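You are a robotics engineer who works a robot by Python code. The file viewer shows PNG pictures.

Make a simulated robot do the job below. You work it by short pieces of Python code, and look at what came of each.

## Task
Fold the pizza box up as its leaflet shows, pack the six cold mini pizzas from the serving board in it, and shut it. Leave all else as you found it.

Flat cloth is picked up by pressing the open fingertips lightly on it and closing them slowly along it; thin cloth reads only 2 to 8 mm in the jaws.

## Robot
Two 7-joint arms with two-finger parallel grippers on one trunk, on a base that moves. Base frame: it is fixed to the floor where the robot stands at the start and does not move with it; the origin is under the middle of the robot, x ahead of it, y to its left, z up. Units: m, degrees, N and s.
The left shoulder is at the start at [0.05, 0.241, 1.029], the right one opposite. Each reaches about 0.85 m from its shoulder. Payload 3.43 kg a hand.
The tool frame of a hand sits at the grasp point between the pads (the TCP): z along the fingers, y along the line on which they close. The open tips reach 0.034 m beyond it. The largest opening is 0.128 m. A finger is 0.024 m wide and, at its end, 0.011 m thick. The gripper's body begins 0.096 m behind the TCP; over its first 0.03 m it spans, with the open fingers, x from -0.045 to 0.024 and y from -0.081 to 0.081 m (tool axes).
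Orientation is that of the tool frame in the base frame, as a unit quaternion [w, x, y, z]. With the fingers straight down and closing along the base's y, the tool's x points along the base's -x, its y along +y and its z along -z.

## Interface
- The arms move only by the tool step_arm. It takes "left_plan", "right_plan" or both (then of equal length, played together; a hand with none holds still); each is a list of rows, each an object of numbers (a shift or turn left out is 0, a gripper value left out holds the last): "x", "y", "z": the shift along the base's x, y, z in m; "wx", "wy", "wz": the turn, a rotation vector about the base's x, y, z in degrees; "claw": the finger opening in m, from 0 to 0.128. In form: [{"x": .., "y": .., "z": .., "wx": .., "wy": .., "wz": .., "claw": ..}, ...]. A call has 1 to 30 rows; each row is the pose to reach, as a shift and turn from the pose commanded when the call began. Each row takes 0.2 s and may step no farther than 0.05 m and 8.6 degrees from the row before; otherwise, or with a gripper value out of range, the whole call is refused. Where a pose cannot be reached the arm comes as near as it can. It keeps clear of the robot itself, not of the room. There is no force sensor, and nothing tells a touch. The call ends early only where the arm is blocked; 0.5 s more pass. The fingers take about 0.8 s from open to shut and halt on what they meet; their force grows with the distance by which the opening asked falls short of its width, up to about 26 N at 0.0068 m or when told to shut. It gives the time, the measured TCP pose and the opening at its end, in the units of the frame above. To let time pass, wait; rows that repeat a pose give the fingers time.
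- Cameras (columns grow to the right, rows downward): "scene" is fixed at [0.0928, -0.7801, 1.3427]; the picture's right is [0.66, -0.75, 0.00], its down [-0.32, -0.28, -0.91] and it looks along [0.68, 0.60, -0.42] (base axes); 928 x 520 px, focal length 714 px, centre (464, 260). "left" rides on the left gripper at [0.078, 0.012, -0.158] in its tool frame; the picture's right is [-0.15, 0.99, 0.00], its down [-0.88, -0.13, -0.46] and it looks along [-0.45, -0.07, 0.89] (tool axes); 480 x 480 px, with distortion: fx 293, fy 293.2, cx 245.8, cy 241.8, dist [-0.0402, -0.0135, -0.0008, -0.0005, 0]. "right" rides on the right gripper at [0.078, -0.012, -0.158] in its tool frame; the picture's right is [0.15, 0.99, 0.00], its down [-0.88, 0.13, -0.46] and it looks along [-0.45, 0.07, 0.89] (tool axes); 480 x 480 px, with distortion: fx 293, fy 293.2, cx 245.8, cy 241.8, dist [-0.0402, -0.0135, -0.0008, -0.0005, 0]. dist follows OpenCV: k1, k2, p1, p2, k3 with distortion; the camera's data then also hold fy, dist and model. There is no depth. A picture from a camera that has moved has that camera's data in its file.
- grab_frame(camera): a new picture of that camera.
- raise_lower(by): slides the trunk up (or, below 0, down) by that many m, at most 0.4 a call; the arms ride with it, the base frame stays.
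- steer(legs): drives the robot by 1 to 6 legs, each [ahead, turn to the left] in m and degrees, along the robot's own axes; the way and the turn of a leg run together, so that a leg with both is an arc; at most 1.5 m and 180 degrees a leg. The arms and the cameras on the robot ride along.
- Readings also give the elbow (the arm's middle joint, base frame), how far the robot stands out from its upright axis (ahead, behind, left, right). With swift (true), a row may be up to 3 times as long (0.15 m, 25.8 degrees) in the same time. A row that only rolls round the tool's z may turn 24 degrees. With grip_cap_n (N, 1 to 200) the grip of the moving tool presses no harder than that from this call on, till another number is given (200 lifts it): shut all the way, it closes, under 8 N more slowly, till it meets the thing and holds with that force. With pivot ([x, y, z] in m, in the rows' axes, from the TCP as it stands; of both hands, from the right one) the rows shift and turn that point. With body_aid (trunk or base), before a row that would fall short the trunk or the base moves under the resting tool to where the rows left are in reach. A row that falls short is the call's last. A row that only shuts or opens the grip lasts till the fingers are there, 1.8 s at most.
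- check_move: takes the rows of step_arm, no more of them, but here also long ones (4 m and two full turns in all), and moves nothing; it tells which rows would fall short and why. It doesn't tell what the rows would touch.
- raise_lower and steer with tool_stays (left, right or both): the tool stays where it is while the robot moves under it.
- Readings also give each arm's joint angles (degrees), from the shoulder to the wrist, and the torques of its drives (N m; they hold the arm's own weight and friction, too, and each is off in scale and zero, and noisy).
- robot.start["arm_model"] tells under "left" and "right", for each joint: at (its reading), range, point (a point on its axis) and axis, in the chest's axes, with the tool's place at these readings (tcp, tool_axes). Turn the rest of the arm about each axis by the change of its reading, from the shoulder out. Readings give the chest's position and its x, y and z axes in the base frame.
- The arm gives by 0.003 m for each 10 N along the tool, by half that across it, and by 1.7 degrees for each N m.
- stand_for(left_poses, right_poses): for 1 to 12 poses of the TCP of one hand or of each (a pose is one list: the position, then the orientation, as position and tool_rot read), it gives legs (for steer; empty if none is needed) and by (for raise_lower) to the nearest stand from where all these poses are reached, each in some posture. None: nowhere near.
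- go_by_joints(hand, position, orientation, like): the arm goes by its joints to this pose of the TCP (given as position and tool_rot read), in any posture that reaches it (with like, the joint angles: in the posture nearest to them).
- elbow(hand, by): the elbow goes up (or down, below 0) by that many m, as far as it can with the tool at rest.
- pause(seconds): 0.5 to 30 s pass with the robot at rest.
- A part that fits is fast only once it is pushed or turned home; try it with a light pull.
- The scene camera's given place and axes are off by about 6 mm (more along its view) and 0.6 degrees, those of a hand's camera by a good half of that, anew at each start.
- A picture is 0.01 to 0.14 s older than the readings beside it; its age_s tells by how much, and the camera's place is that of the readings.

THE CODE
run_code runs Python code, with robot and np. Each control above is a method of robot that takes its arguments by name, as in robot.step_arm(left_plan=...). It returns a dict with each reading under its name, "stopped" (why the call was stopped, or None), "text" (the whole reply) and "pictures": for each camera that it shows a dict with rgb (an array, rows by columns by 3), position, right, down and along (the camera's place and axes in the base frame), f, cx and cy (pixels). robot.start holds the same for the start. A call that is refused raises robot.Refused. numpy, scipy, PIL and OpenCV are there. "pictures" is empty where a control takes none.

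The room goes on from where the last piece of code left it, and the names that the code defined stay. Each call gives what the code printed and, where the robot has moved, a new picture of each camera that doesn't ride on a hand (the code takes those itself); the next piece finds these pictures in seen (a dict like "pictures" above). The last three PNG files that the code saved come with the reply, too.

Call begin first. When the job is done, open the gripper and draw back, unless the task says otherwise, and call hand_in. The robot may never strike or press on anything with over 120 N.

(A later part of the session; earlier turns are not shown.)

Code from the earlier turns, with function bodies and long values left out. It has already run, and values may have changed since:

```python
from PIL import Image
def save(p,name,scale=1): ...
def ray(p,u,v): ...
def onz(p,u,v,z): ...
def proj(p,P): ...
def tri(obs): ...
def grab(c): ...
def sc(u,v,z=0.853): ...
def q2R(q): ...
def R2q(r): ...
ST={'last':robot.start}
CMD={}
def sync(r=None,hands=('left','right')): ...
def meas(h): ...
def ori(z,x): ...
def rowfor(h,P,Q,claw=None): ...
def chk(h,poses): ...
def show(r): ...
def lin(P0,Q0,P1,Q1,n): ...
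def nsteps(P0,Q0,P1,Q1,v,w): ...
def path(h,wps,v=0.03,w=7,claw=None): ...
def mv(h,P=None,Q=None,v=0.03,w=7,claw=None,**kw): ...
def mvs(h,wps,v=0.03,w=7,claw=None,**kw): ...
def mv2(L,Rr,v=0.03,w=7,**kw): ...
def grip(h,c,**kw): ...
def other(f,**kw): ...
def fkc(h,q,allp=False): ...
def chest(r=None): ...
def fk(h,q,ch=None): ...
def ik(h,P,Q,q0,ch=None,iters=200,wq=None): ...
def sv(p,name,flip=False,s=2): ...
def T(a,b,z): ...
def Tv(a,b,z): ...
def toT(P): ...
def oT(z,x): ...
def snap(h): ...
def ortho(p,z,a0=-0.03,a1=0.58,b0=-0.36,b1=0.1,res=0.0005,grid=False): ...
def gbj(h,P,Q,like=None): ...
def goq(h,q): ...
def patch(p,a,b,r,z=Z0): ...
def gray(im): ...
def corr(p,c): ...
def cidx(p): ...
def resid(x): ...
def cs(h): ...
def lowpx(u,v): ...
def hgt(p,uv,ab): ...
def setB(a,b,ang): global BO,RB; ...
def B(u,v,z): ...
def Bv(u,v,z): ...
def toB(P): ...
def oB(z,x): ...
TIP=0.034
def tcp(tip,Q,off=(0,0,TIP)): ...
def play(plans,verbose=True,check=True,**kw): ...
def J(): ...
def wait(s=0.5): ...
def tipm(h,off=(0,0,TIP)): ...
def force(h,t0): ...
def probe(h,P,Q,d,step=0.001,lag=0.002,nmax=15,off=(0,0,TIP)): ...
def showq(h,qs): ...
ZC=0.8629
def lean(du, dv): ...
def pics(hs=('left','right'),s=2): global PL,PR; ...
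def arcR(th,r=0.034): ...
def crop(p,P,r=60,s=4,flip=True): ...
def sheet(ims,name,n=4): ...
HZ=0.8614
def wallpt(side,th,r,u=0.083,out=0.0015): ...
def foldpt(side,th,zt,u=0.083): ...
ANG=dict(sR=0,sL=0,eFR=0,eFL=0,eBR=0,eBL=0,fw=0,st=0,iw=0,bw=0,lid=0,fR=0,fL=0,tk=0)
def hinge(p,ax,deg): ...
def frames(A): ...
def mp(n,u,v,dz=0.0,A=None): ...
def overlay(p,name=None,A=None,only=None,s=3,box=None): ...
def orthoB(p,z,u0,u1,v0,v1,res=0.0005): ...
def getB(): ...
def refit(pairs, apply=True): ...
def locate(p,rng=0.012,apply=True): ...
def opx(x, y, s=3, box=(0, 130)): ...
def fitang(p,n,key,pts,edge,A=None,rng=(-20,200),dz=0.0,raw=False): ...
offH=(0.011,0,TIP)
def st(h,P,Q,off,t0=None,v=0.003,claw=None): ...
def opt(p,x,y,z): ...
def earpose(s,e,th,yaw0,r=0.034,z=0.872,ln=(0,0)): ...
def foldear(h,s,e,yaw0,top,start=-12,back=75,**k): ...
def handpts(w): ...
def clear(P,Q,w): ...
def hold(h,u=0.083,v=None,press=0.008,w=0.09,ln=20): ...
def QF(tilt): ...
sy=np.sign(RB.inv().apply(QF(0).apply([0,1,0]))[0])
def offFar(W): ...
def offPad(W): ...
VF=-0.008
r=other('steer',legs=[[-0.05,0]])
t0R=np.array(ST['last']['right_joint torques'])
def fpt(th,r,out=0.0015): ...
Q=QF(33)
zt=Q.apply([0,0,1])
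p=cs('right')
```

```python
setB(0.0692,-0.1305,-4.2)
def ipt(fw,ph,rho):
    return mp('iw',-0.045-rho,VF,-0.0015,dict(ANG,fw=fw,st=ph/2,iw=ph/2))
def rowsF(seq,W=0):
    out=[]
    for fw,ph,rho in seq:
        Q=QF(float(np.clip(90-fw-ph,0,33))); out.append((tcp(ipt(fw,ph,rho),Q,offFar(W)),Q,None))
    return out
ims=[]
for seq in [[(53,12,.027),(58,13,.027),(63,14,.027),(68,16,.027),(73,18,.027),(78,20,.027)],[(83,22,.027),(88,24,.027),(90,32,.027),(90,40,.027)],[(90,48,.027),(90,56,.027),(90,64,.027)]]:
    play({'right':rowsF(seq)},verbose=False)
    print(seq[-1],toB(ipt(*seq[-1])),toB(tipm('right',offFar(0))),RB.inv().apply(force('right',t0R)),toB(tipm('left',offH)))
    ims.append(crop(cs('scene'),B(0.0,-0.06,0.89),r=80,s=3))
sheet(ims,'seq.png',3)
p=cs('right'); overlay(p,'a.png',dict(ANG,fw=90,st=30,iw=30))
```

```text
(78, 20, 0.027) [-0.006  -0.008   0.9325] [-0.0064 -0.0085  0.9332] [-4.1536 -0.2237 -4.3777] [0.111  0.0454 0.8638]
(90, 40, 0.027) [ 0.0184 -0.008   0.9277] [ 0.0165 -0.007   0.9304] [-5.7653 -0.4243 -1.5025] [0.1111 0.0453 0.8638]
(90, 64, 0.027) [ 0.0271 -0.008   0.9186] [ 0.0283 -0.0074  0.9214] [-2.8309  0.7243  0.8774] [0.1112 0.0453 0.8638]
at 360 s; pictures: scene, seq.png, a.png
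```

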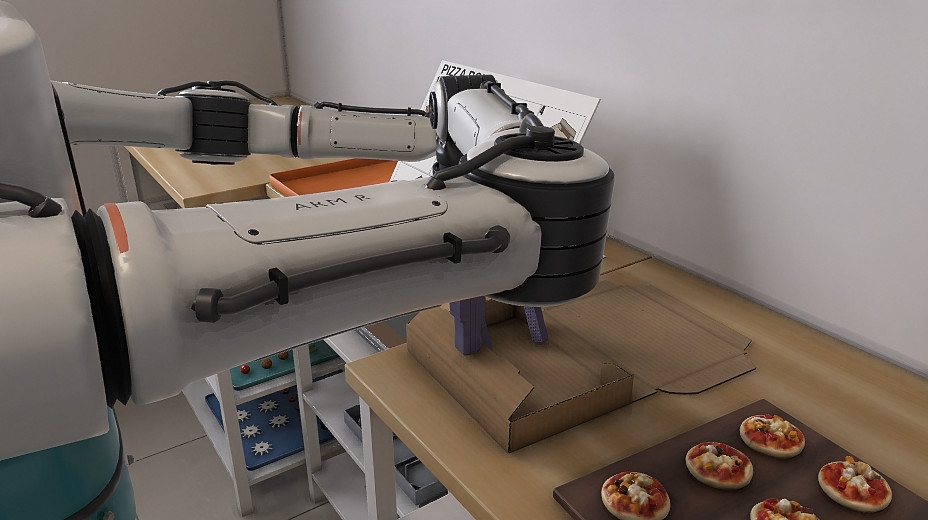

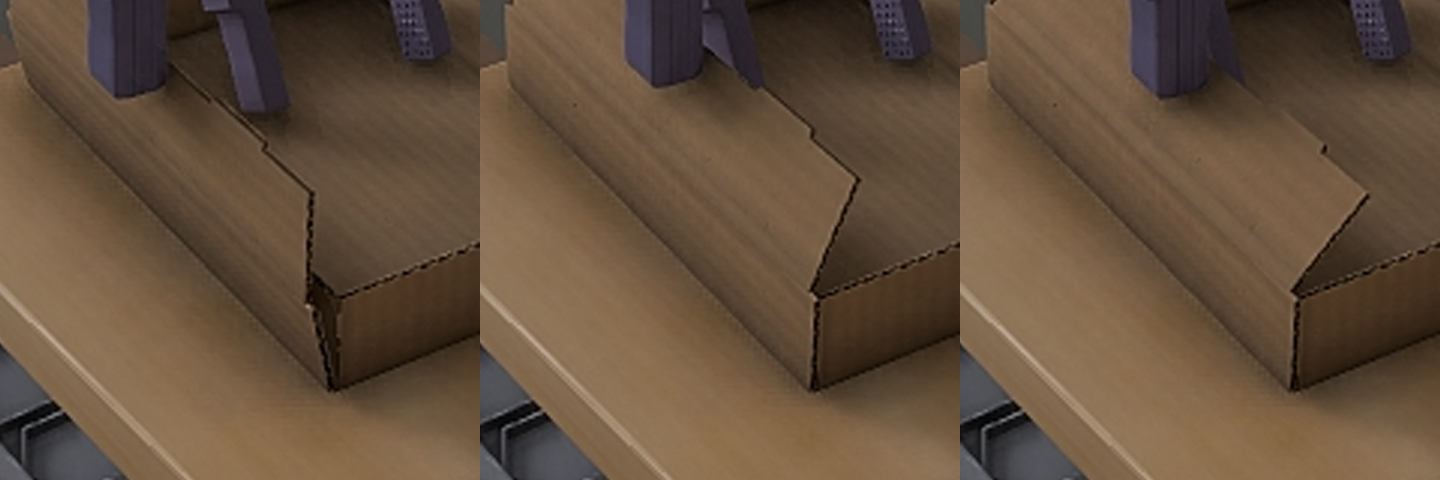

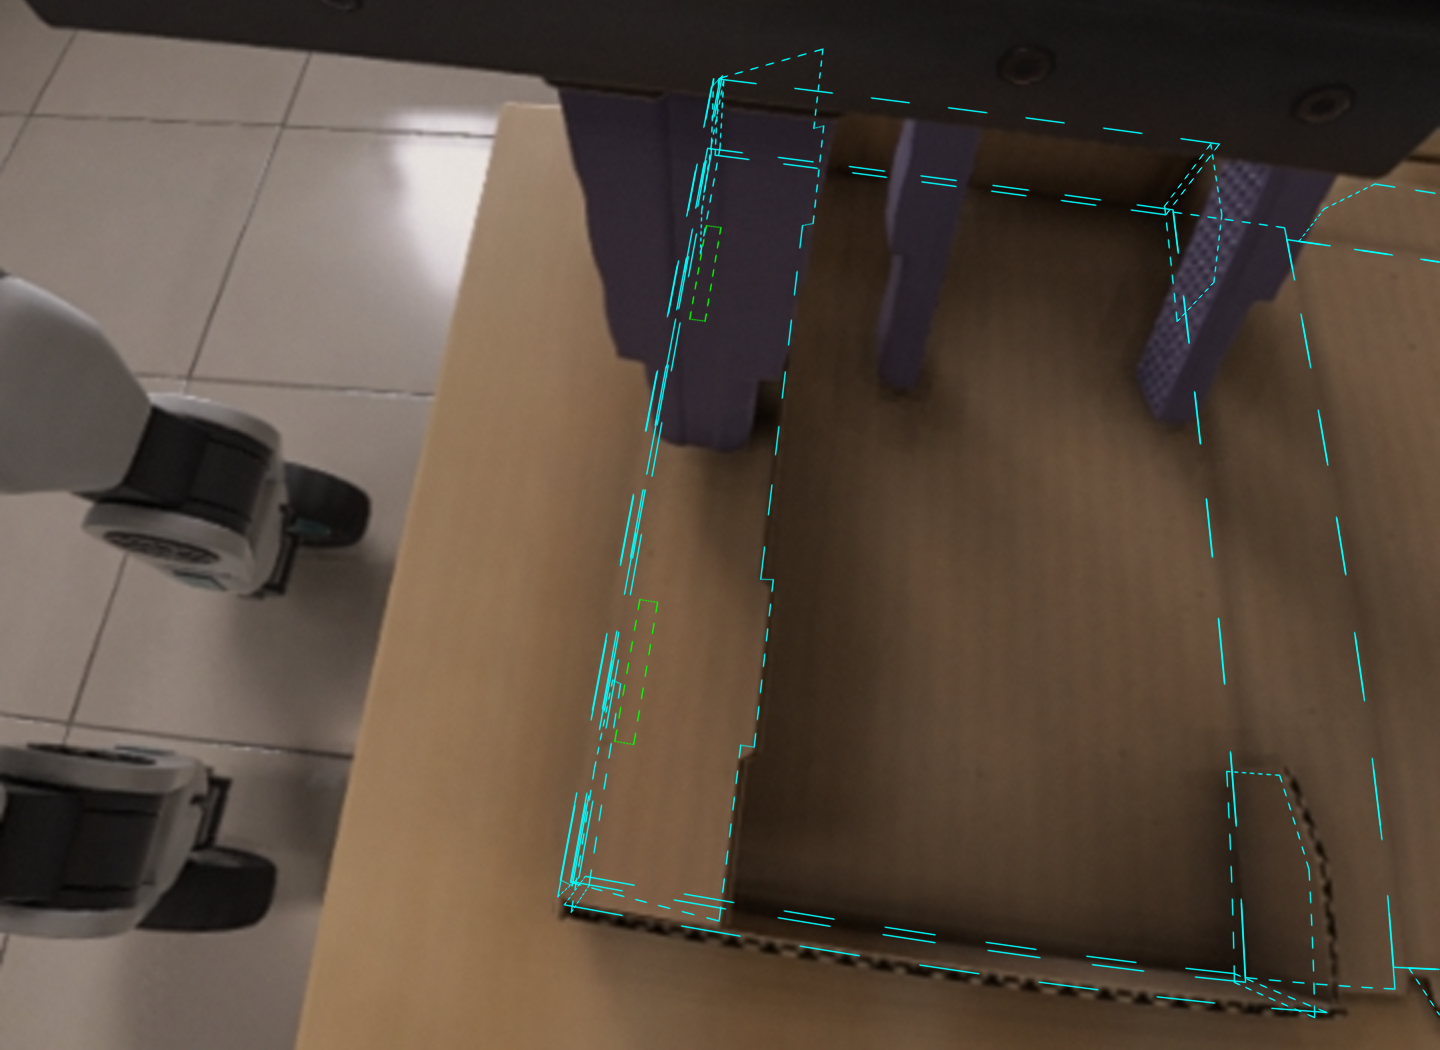

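```python
setB(0.0702,-0.1312,-4.2)
Q=QF(0)
play({'right':rowsF([(90,70,.028),(90,76,.029)])},verbose=False)
Pc=ipt(90,76,.029)
rows=[]
for W in np.arange(0.004,0.0281,0.004):
    rows+=[(tcp(Pc,Q,offFar(W)),Q,W)]*2
play({'right':rows}); W=0.028
print(toB(tipm('right',offFar(W))),toB(tipm('right',(0,-sy*W/2,TIP))),RB.inv().apply(force('right',t0R)))
ims=[crop(cs('scene'),B(0.0,-0.06,0.89),r=80,s=3)]
play({'right':[(tcp(ipt(90,ph,rho),Q,offFar(W)),Q,None) for ph,rho in [(83,.030),(90,.031)]]},verbose=False)
ims.append(crop(cs('scene'),B(0.0,-0.06,0.89),r=80,s=3))
for ph,rho in [(100,.021),(110,.022),(120,.024)]:
    st('right',ipt(90,ph,rho),Q,offPad(W),t0R)
print('near pad',toB(tipm('right',(0,-sy*W/2,TIP))))
ims.append(crop(cs('scene'),B(0.0,-0.06,0.89),r=80,s=3))
sheet(ims,'seq.png',3)
p=cs('right'); overlay(p,'a.png',dict(ANG,fw=90,st=58,iw=58))
```

```text
t=364.2 | l [ 0.7157 -0.3088  0.8989] w=0.0705 err=[ 2.5 -1.5 11.8] 0.5deg | r [ 0.6022 -0.3312  0.949 ] w=0.0275 err=[3.3 1.4 1.5] 0.8deg
[ 0.0349 -0.0054  0.9153] [-0.0036 -0.0054  0.9148] [-1.8201 -0.4769 -0.4742]
cmd [ 0.0259 -0.008   0.9019] got [ 0.0268 -0.0064  0.9041] F [-3.7 -0.7 -0.6] 0.0271
cmd [ 0.0265 -0.008   0.8975] got [ 0.0268 -0.007   0.9014] F [-3.9  1.   1. ] 0.027
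cmd [ 0.0272 -0.008   0.8924] got [ 0.0279 -0.0068  0.8988] F [-4.7  1.   7.4] 0.0271
near pad [-0.0001 -0.0068  0.8988]
at 367 s; pictures: scene, seq.png, a.png
```

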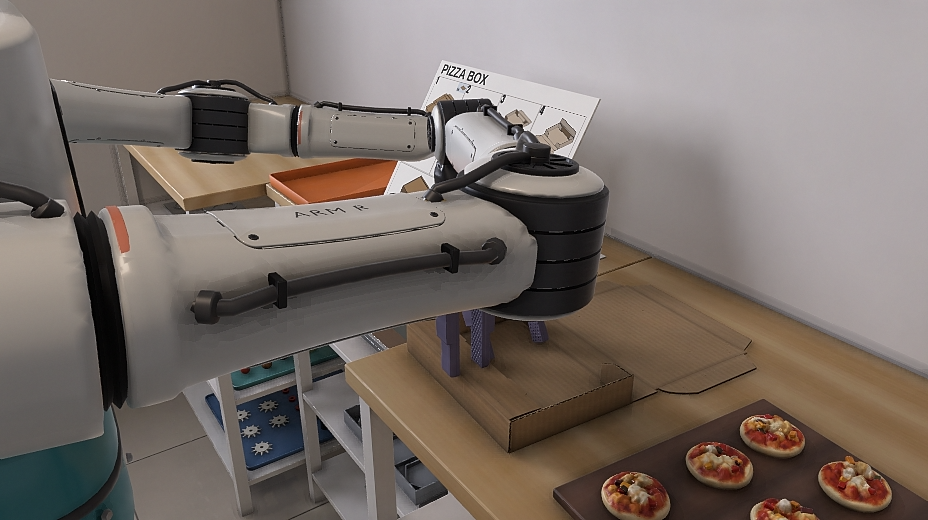

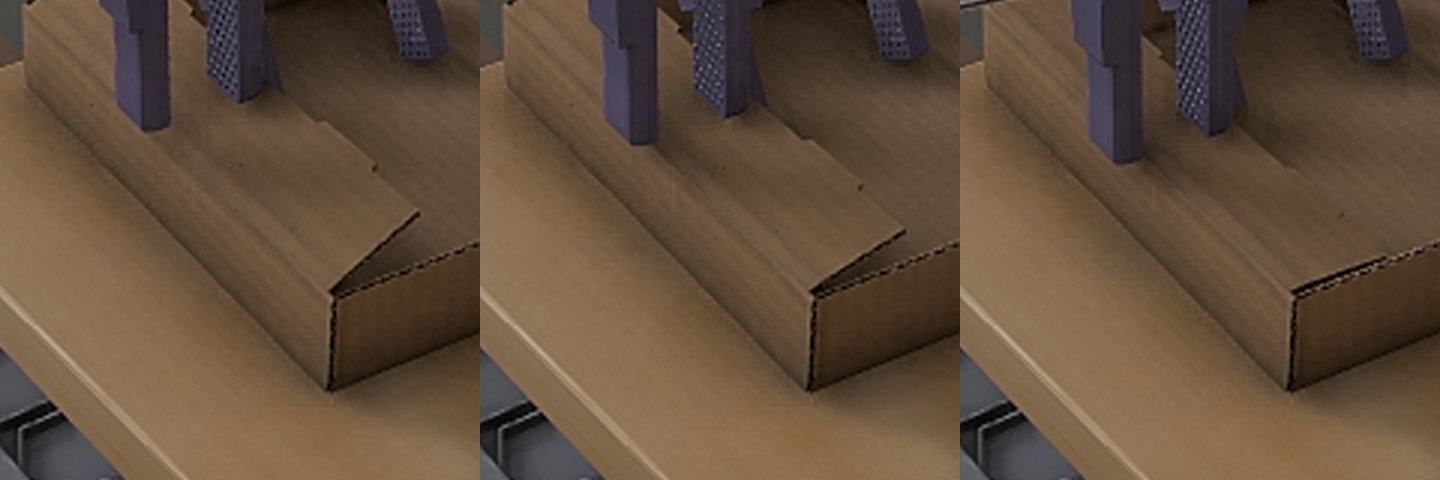

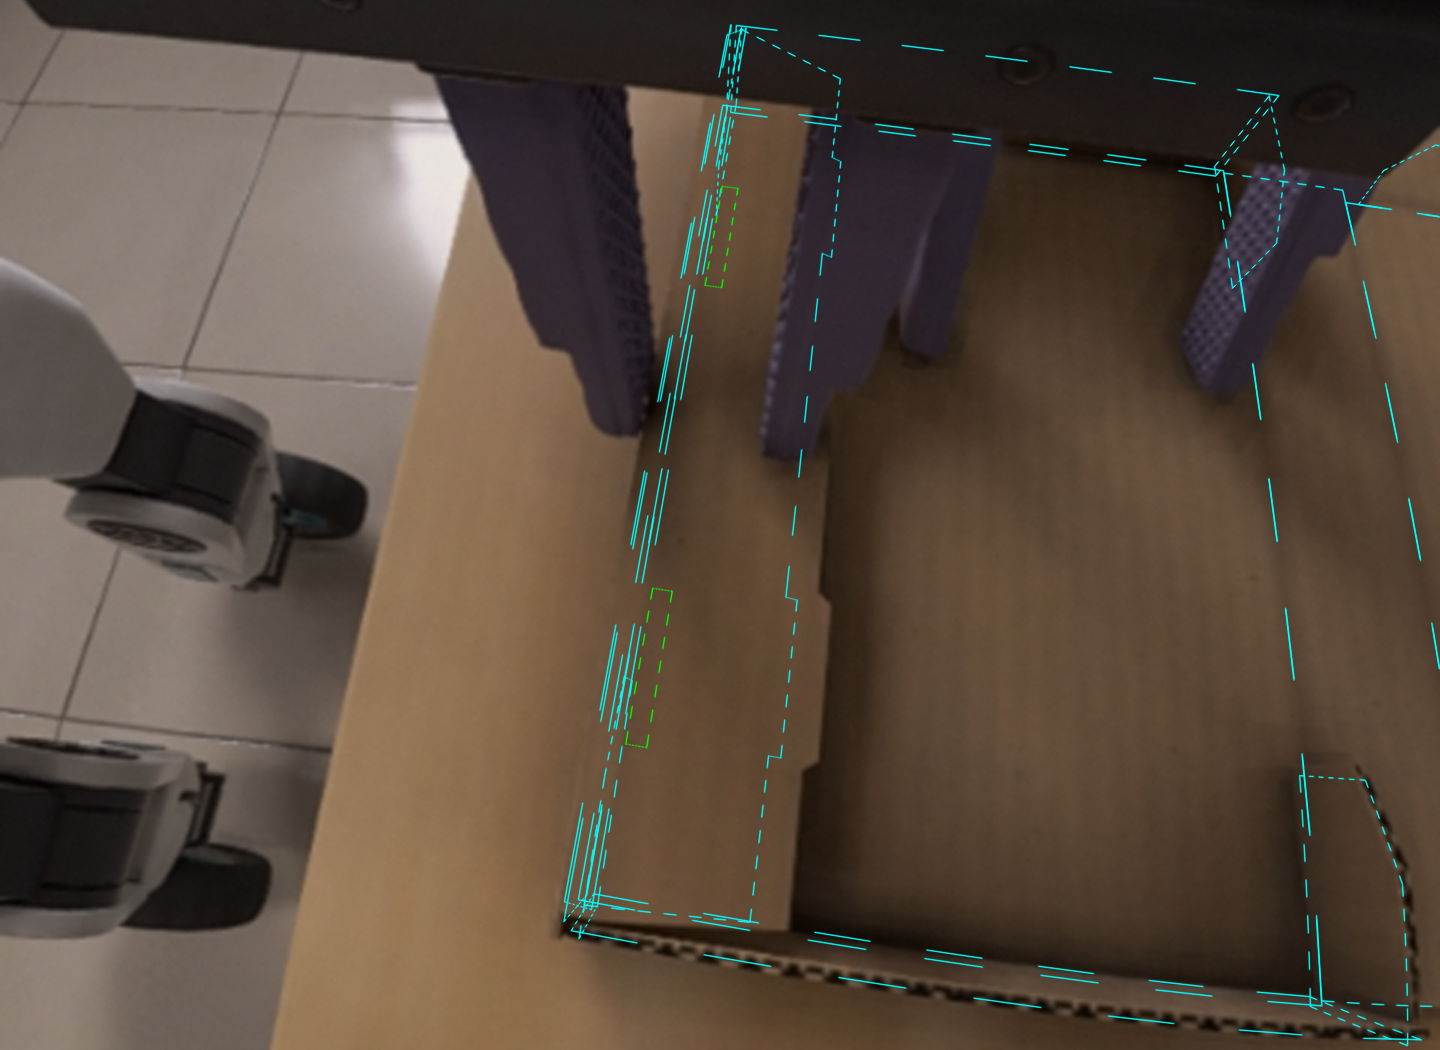

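```python
W=0.032
play({'right':[(tcp(B(0.0275,VF,0.895),Q,offPad(W)),Q,W)]*3})
print(toB(tipm('right',offPad(W))),toB(tipm('right',(0,-sy*W/2,TIP))),RB.inv().apply(force('right',t0R)))
pl=cs('left'); overlay(pl,'b.png',dict(ANG,fw=90,st=52,iw=52))
p=cs('right'); overlay(p,'a.png',dict(ANG,fw=90,st=52,iw=52))
Image.fromarray(crop(cs('scene'),B(0.02,0.0,0.89),r=110,s=5)).save('seq.png')
```

```text
t=368.1 | l [ 0.7158 -0.3088  0.8989] w=0.0705 err=[ 2.6 -1.5 11.8] 0.5deg | r [ 0.6053 -0.3355  0.9311] w=0.0320 err=[ 2.4 -1.5  2.1] 0.6deg
[ 0.0306 -0.0084  0.8972] [-0.0014 -0.0085  0.897 ] [-0.9444  2.7071 -1.4504]
at 368 s; pictures: scene, b.png, a.png, seq.png
```

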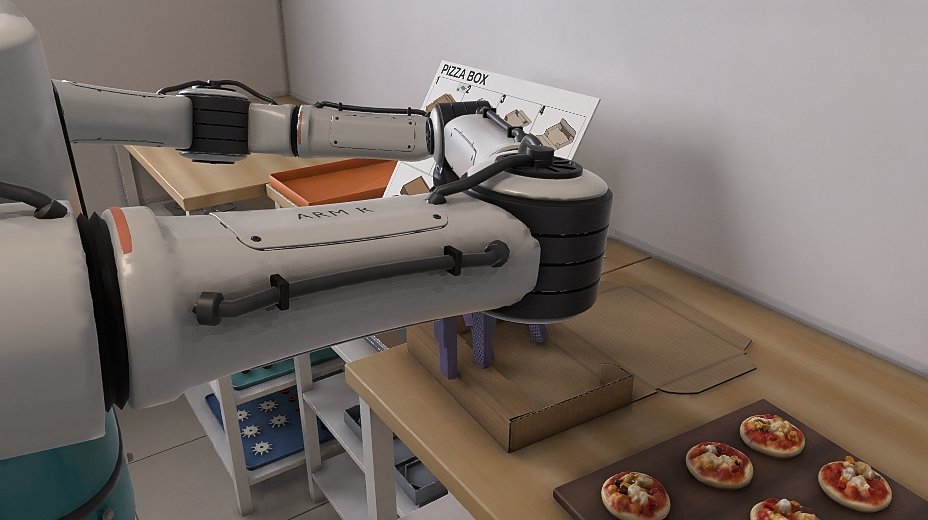

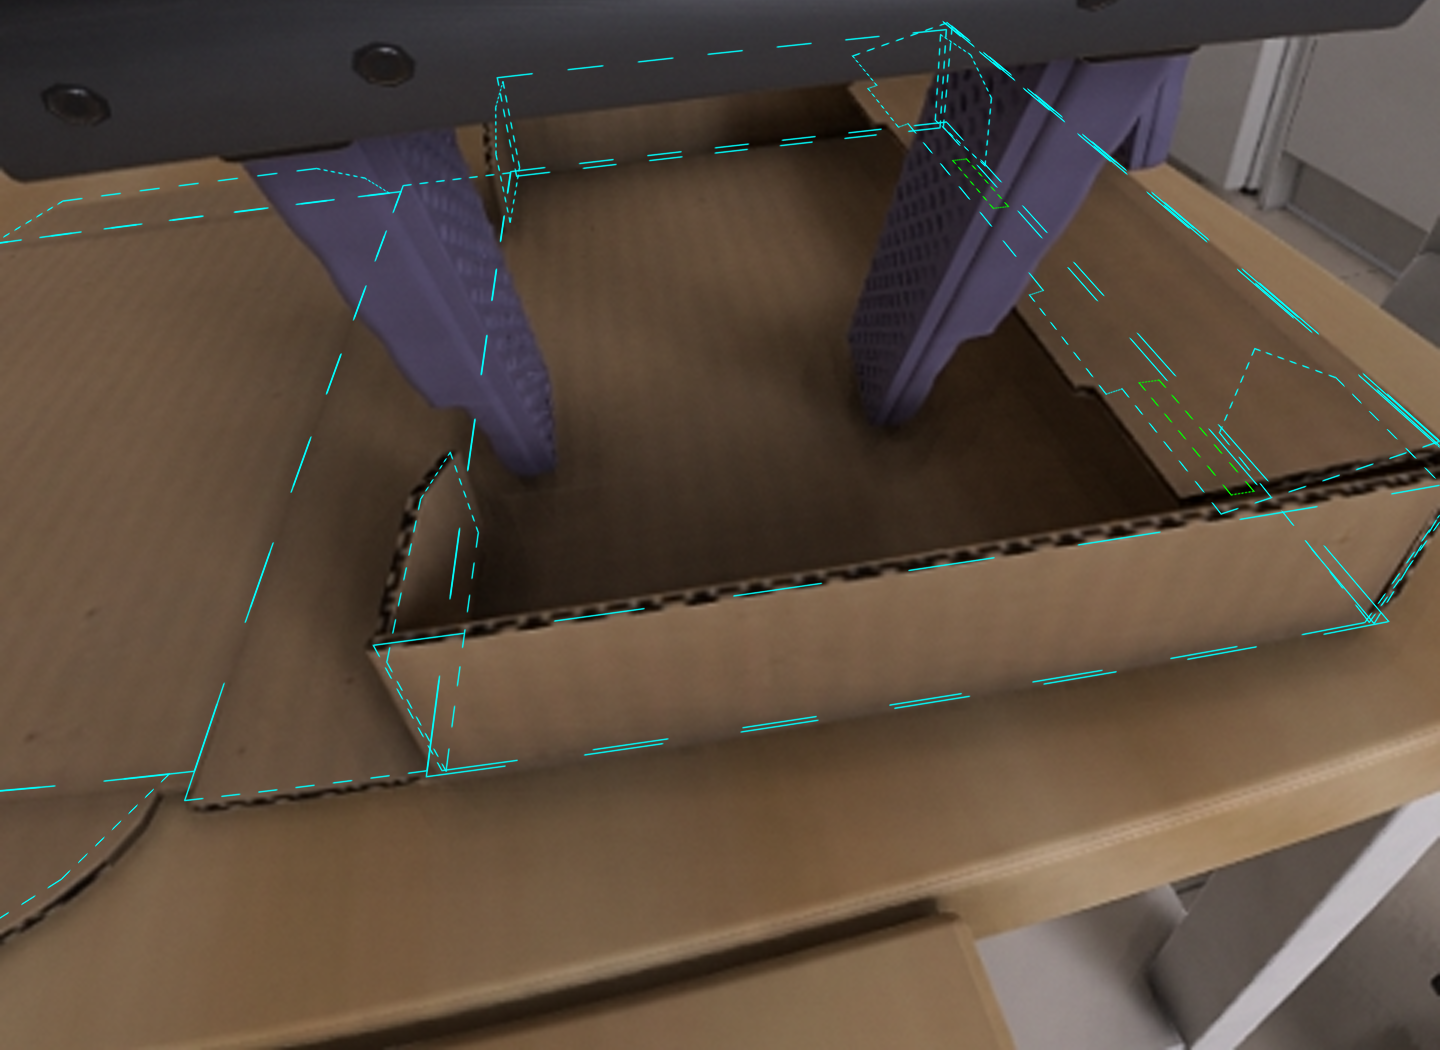

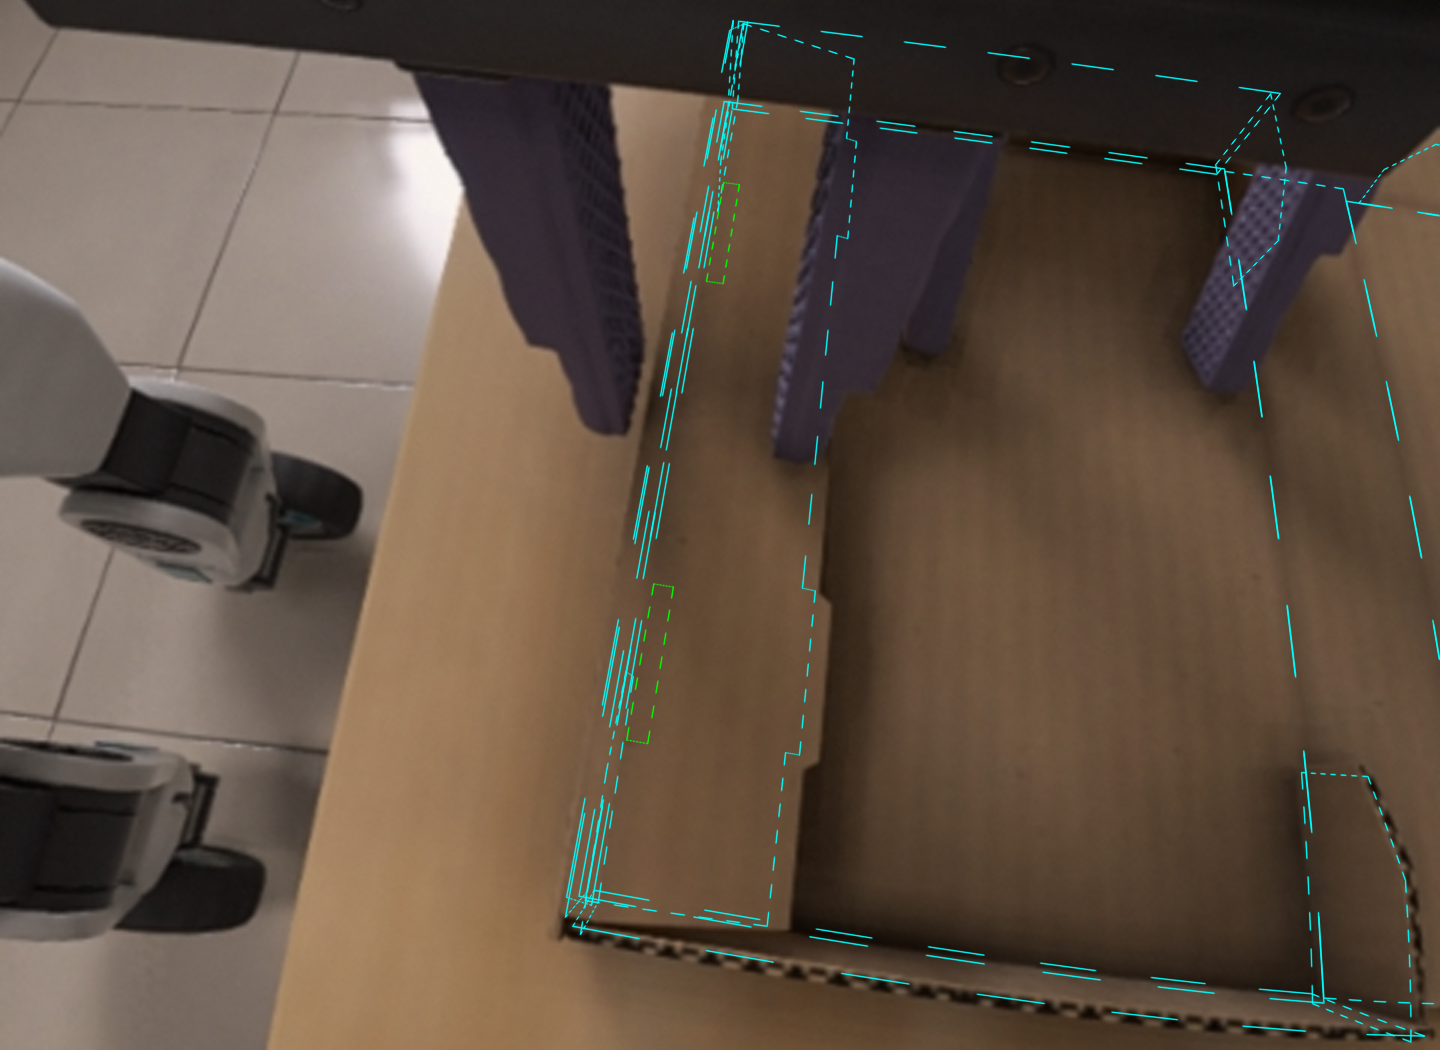

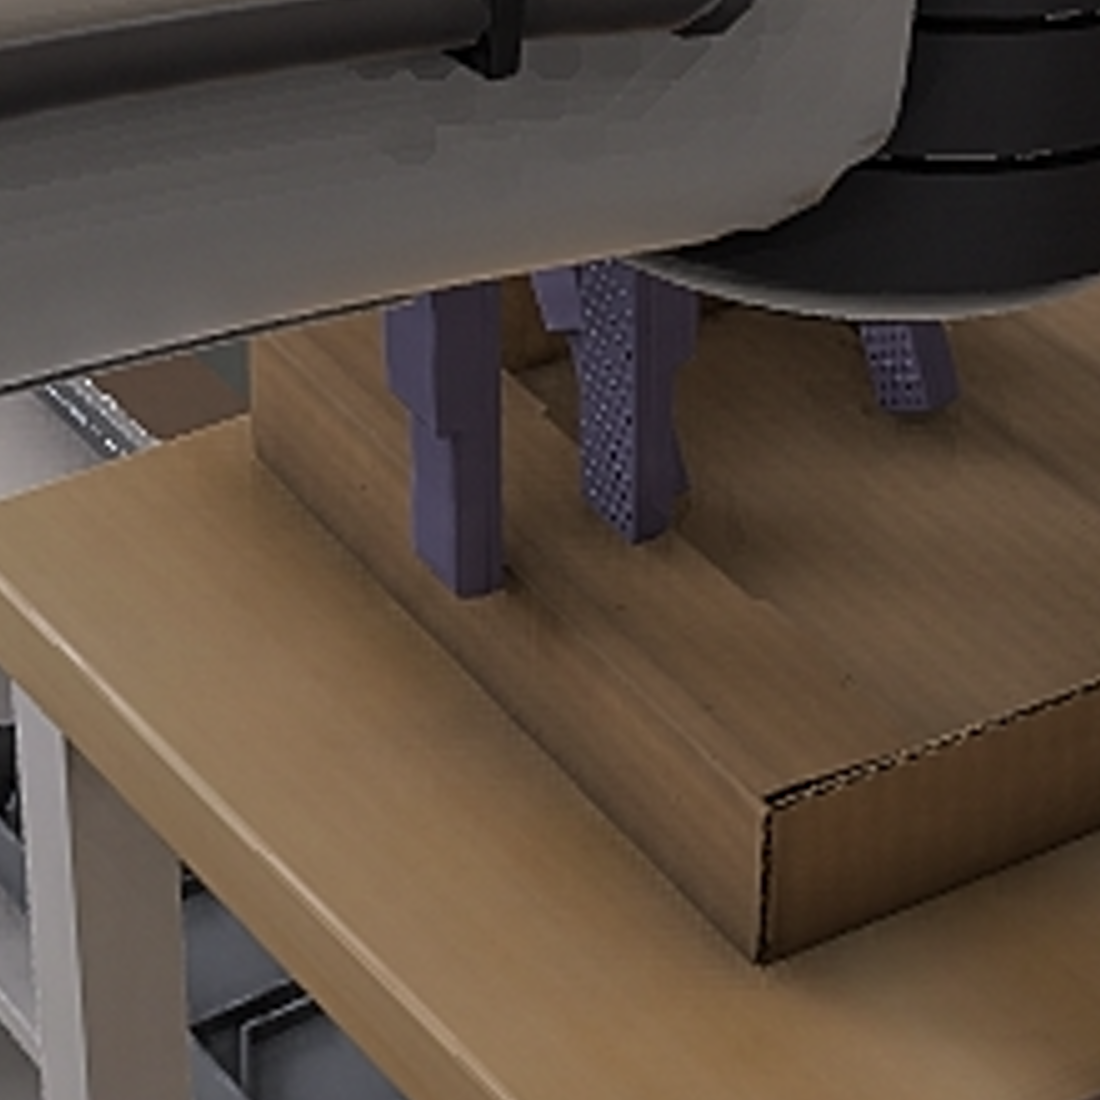

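```python
ims=[]
def near(W): return (0,-sy*W/2,TIP)
for z,W in [(0.890,0.032),(0.885,0.028),(0.881,0.024),(0.878,0.019)]:
    play({'right':[(tcp(B(-0.003,VF,z),Q,near(W)),Q,W)]*3},verbose=False)
    w=ST['last']['right_width']
    print(z,W,w,toB(tipm('right',offPad(w))),toB(tipm('right',near(w))),RB.inv().apply(force('right',t0R)))
    ims.append(crop(cs('left'),B(0.02,0.07,0.88),r=80,s=3))
sheet(ims,'seq.png',4)
p=cs('right'); overlay(p,'a.png',dict(ANG,fw=90,st=78,iw=78))
```

```text
0.89 0.032 0.0317 [ 0.03   -0.0078  0.8929] [-0.0017 -0.0077  0.8927] [-3.0482  0.2435  0.8207]
0.885 0.028 0.03 [ 0.0294 -0.0072  0.8896] [-0.0006 -0.0073  0.8892] [-0.0275  1.712   1.4066]
0.881 0.024 0.0271 [ 0.0275 -0.0092  0.8864] [ 0.0004 -0.0093  0.8862] [1.0617 1.8419 3.4848]
0.878 0.019 0.0204 [ 0.0194 -0.008   0.8833] [-0.001  -0.0081  0.8831] [-0.8642  0.2611  4.762 ]
at 371 s; pictures: scene, seq.png, a.png
```

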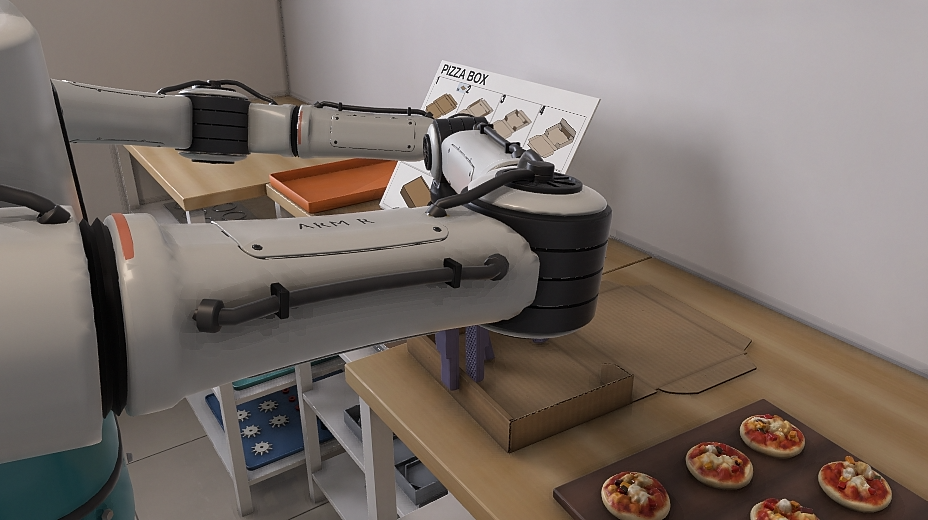

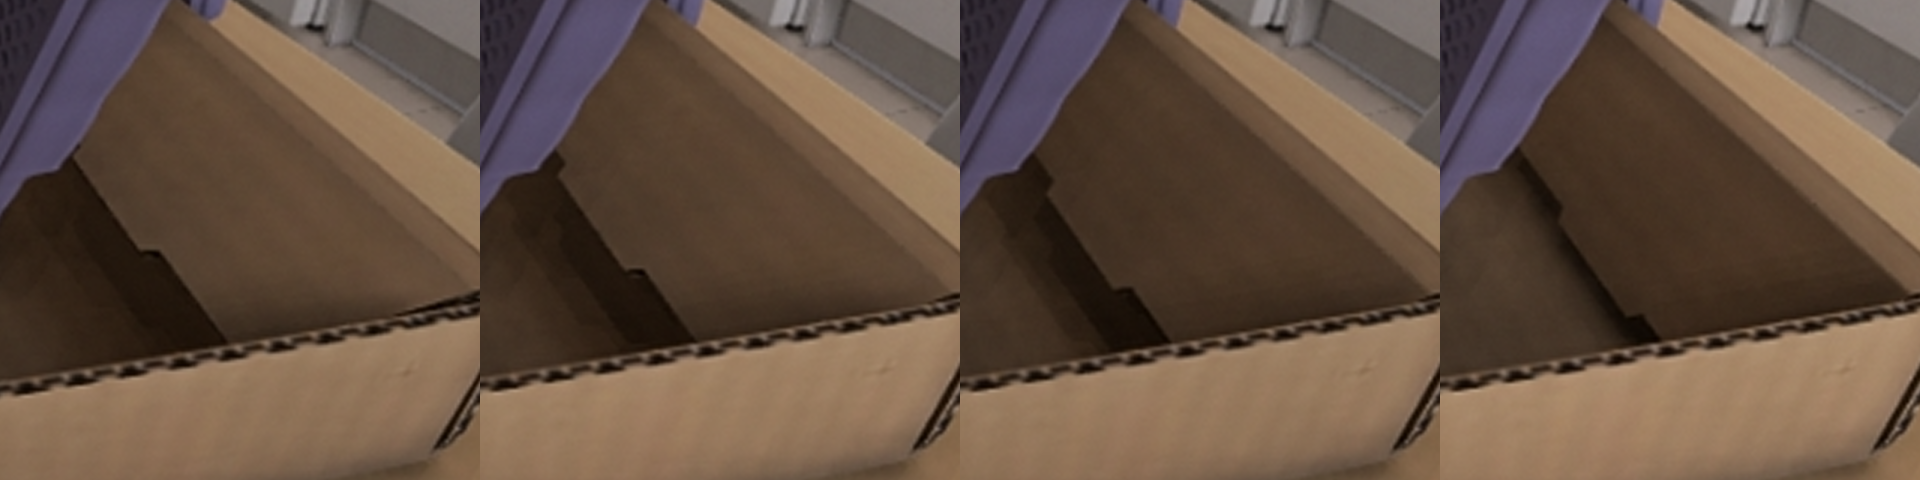

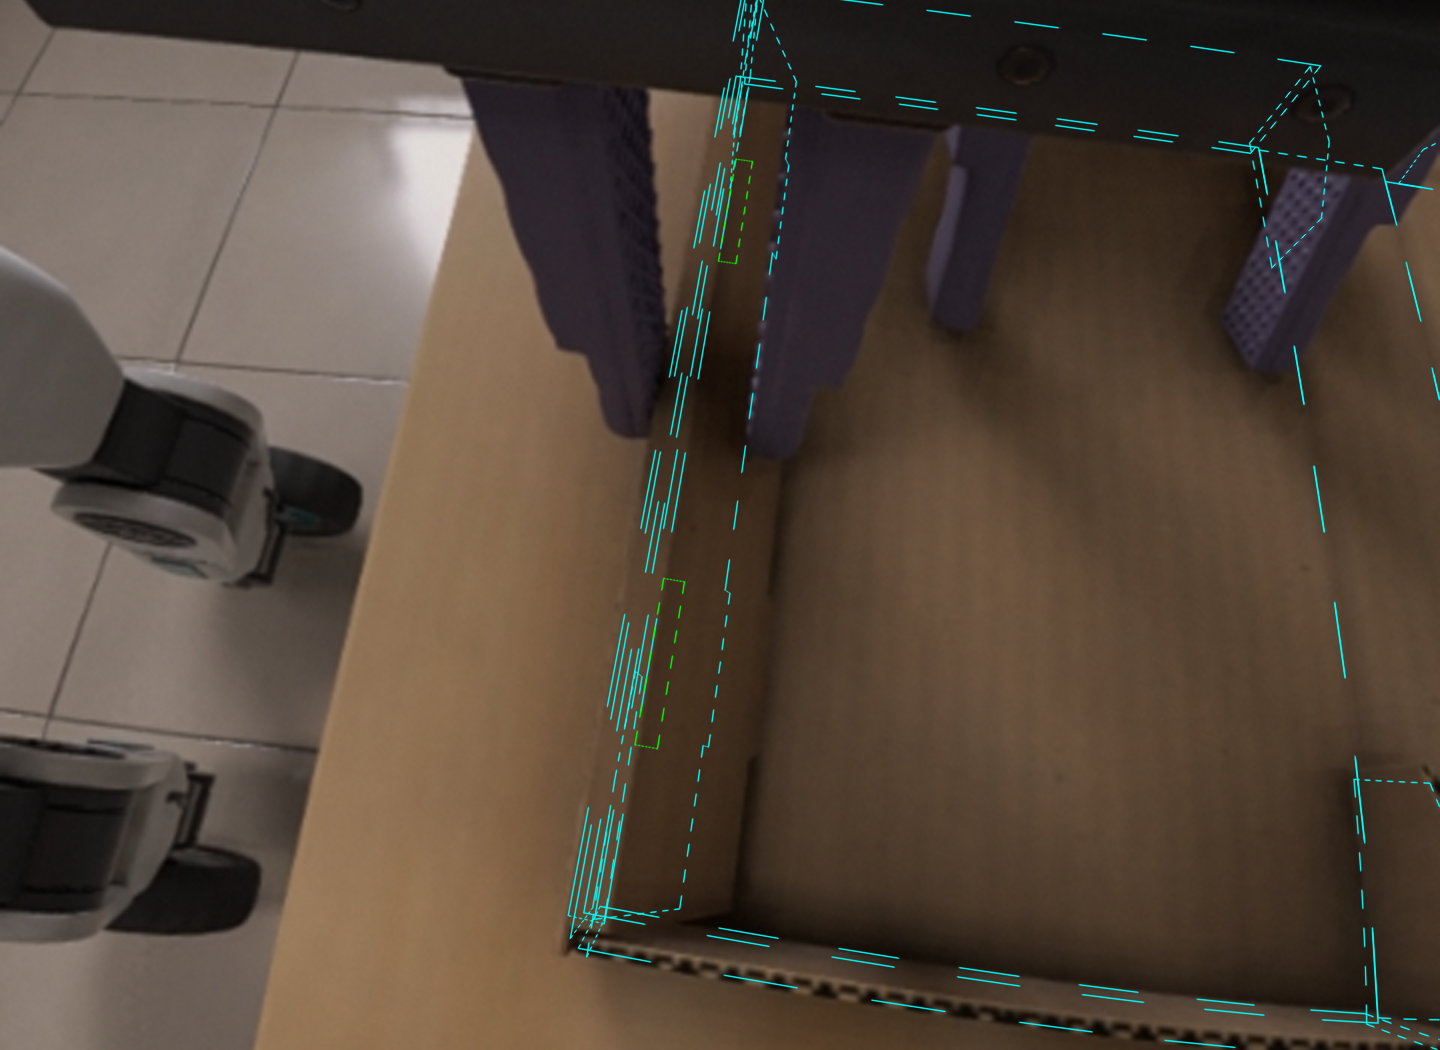

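```python
ims=[]
for z,W in [(0.877,0.014),(0.877,0.009),(0.877,0.004),(0.877,0.0)]:
    play({'right':[(tcp(B(-0.002,VF,z),Q,near(max(W,0.009))),Q,W)]*3},verbose=False)
    w=ST['last']['right_width']
    print(z,W,w,toB(tipm('right',offPad(w))),toB(tipm('right',near(w))),RB.inv().apply(force('right',t0R)))
    ims.append(crop(cs('left'),B(0.01,0.07,0.88),r=80,s=3))
sheet(ims,'seq.png',4)
p=cs('right'); overlay(p,'a.png',dict(ANG,fw=90,st=90,iw=90))
```

```text
0.877 0.014 0.0168 [ 0.0153 -0.0075  0.8832] [-0.0015 -0.0076  0.883 ] [-0.3593  0.7047  5.0336]
0.877 0.009 0.0165 [ 0.0148 -0.0076  0.8832] [-0.0017 -0.0076  0.883 ] [1.6219 0.288  5.1454]
0.877 0.004 0.0164 [ 0.0164 -0.0084  0.8826] [-0.     -0.0084  0.8824] [1.6633 0.3453 4.9067]
0.877 0.0 0.0162 [ 0.0162 -0.0086  0.8827] [ 0.     -0.0086  0.8824] [ 1.2083 -0.0458  5.2949]
at 375 s; pictures: scene, seq.png, a.png
```

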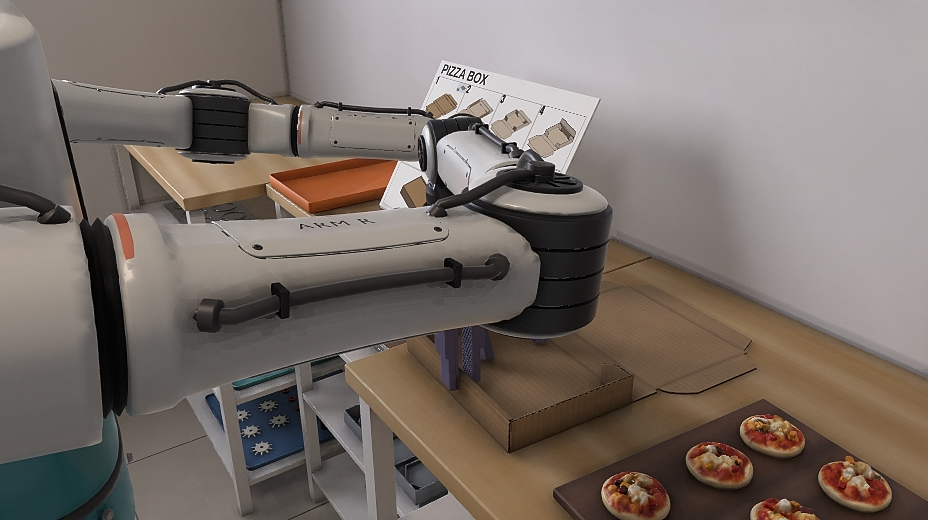

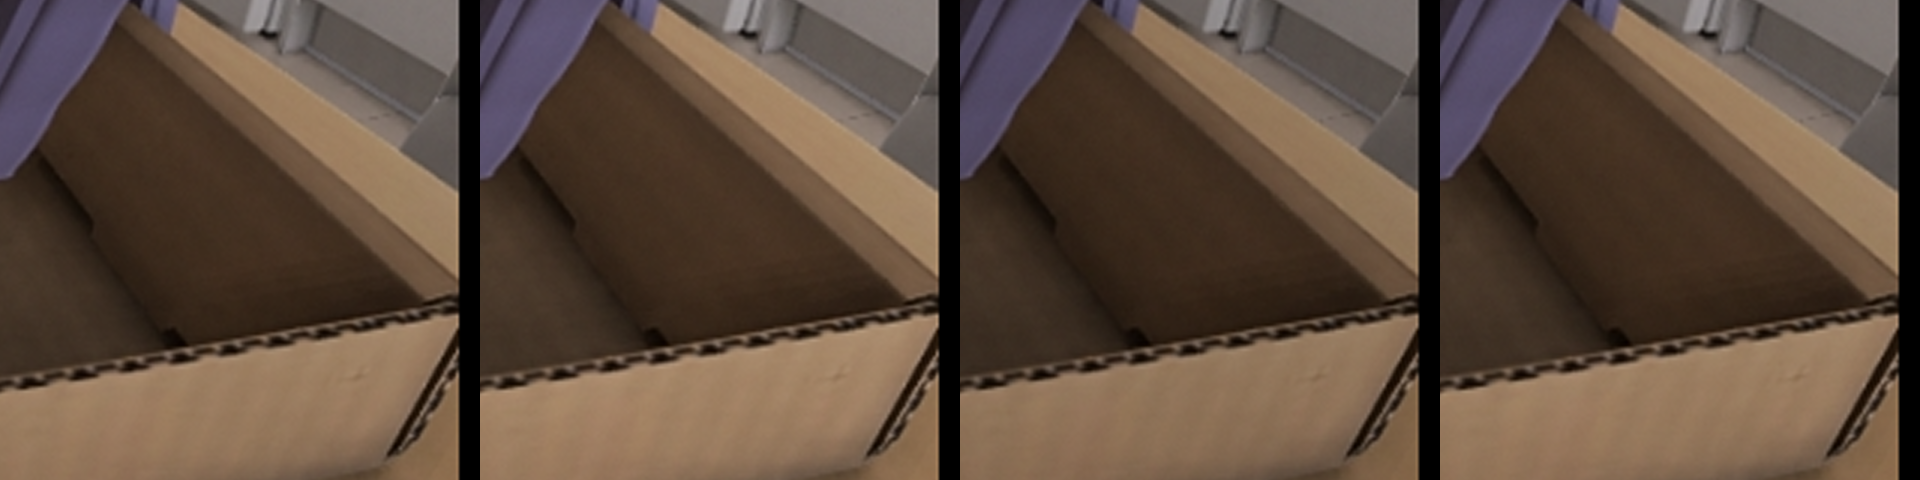

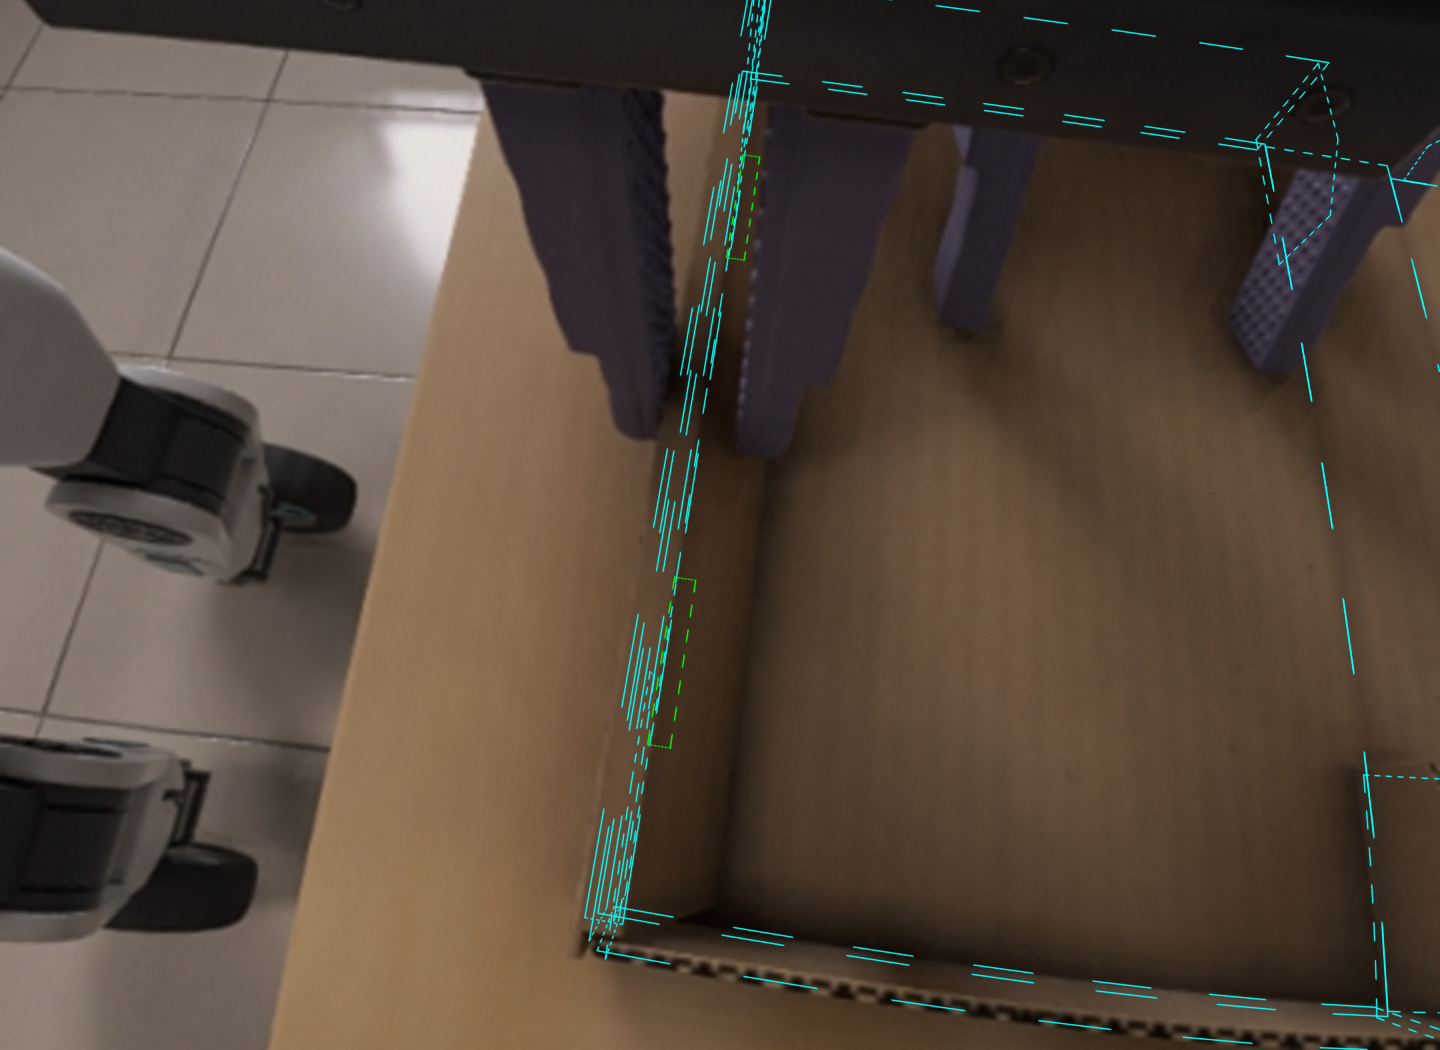

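```python
ims=[]
for z,W in [(0.877,0.020),(0.871,0.024),(0.866,0.027),(0.866,0.018),(0.866,0.010),(0.866,0.0)]:
    play({'right':[(tcp(B(-0.002,VF,z),Q,near(max(W,0.009))),Q,W)]*3},verbose=False)
    w=ST['last']['right_width']
    print(z,W,w,toB(tipm('right',offPad(w))),toB(tipm('right',near(w))),RB.inv().apply(force('right',t0R)))
    ims.append(crop(cs('left'),B(0.015,0.07,0.88),r=80,s=3))
sheet(ims,'seq.png',3)
p=cs('right'); overlay(p,'a.png',dict(ANG,fw=90,st=90,iw=90))
```

```text
0.877 0.02 0.021 [ 0.0206 -0.008   0.8784] [-0.0004 -0.0081  0.8782] [-2.9931  1.7451 -1.4291]
0.871 0.024 0.025 [ 0.0235 -0.0082  0.875 ] [-0.0015 -0.0083  0.875 ] [-3.7003  0.22    0.7964]
0.866 0.027 0.0281 [ 0.0262 -0.0084  0.8658] [-0.0019 -0.0084  0.8658] [-1.5906 -0.0164 -5.8119]
0.866 0.018 0.0224 [ 0.022  -0.0085  0.8668] [-0.0004 -0.0086  0.8663] [ 2.4333  0.2902 -4.348 ]
0.866 0.01 0.0205 [ 0.0195 -0.0081  0.867 ] [-0.001  -0.0081  0.8664] [ 8.8931  1.5474 -5.7172]
0.866 0.0 0.0195 [ 0.0185 -0.0081  0.8669] [-0.001  -0.0081  0.8663] [ 7.7751  1.1383 -4.959 ]
at 381 s; pictures: scene, seq.png, a.png
```

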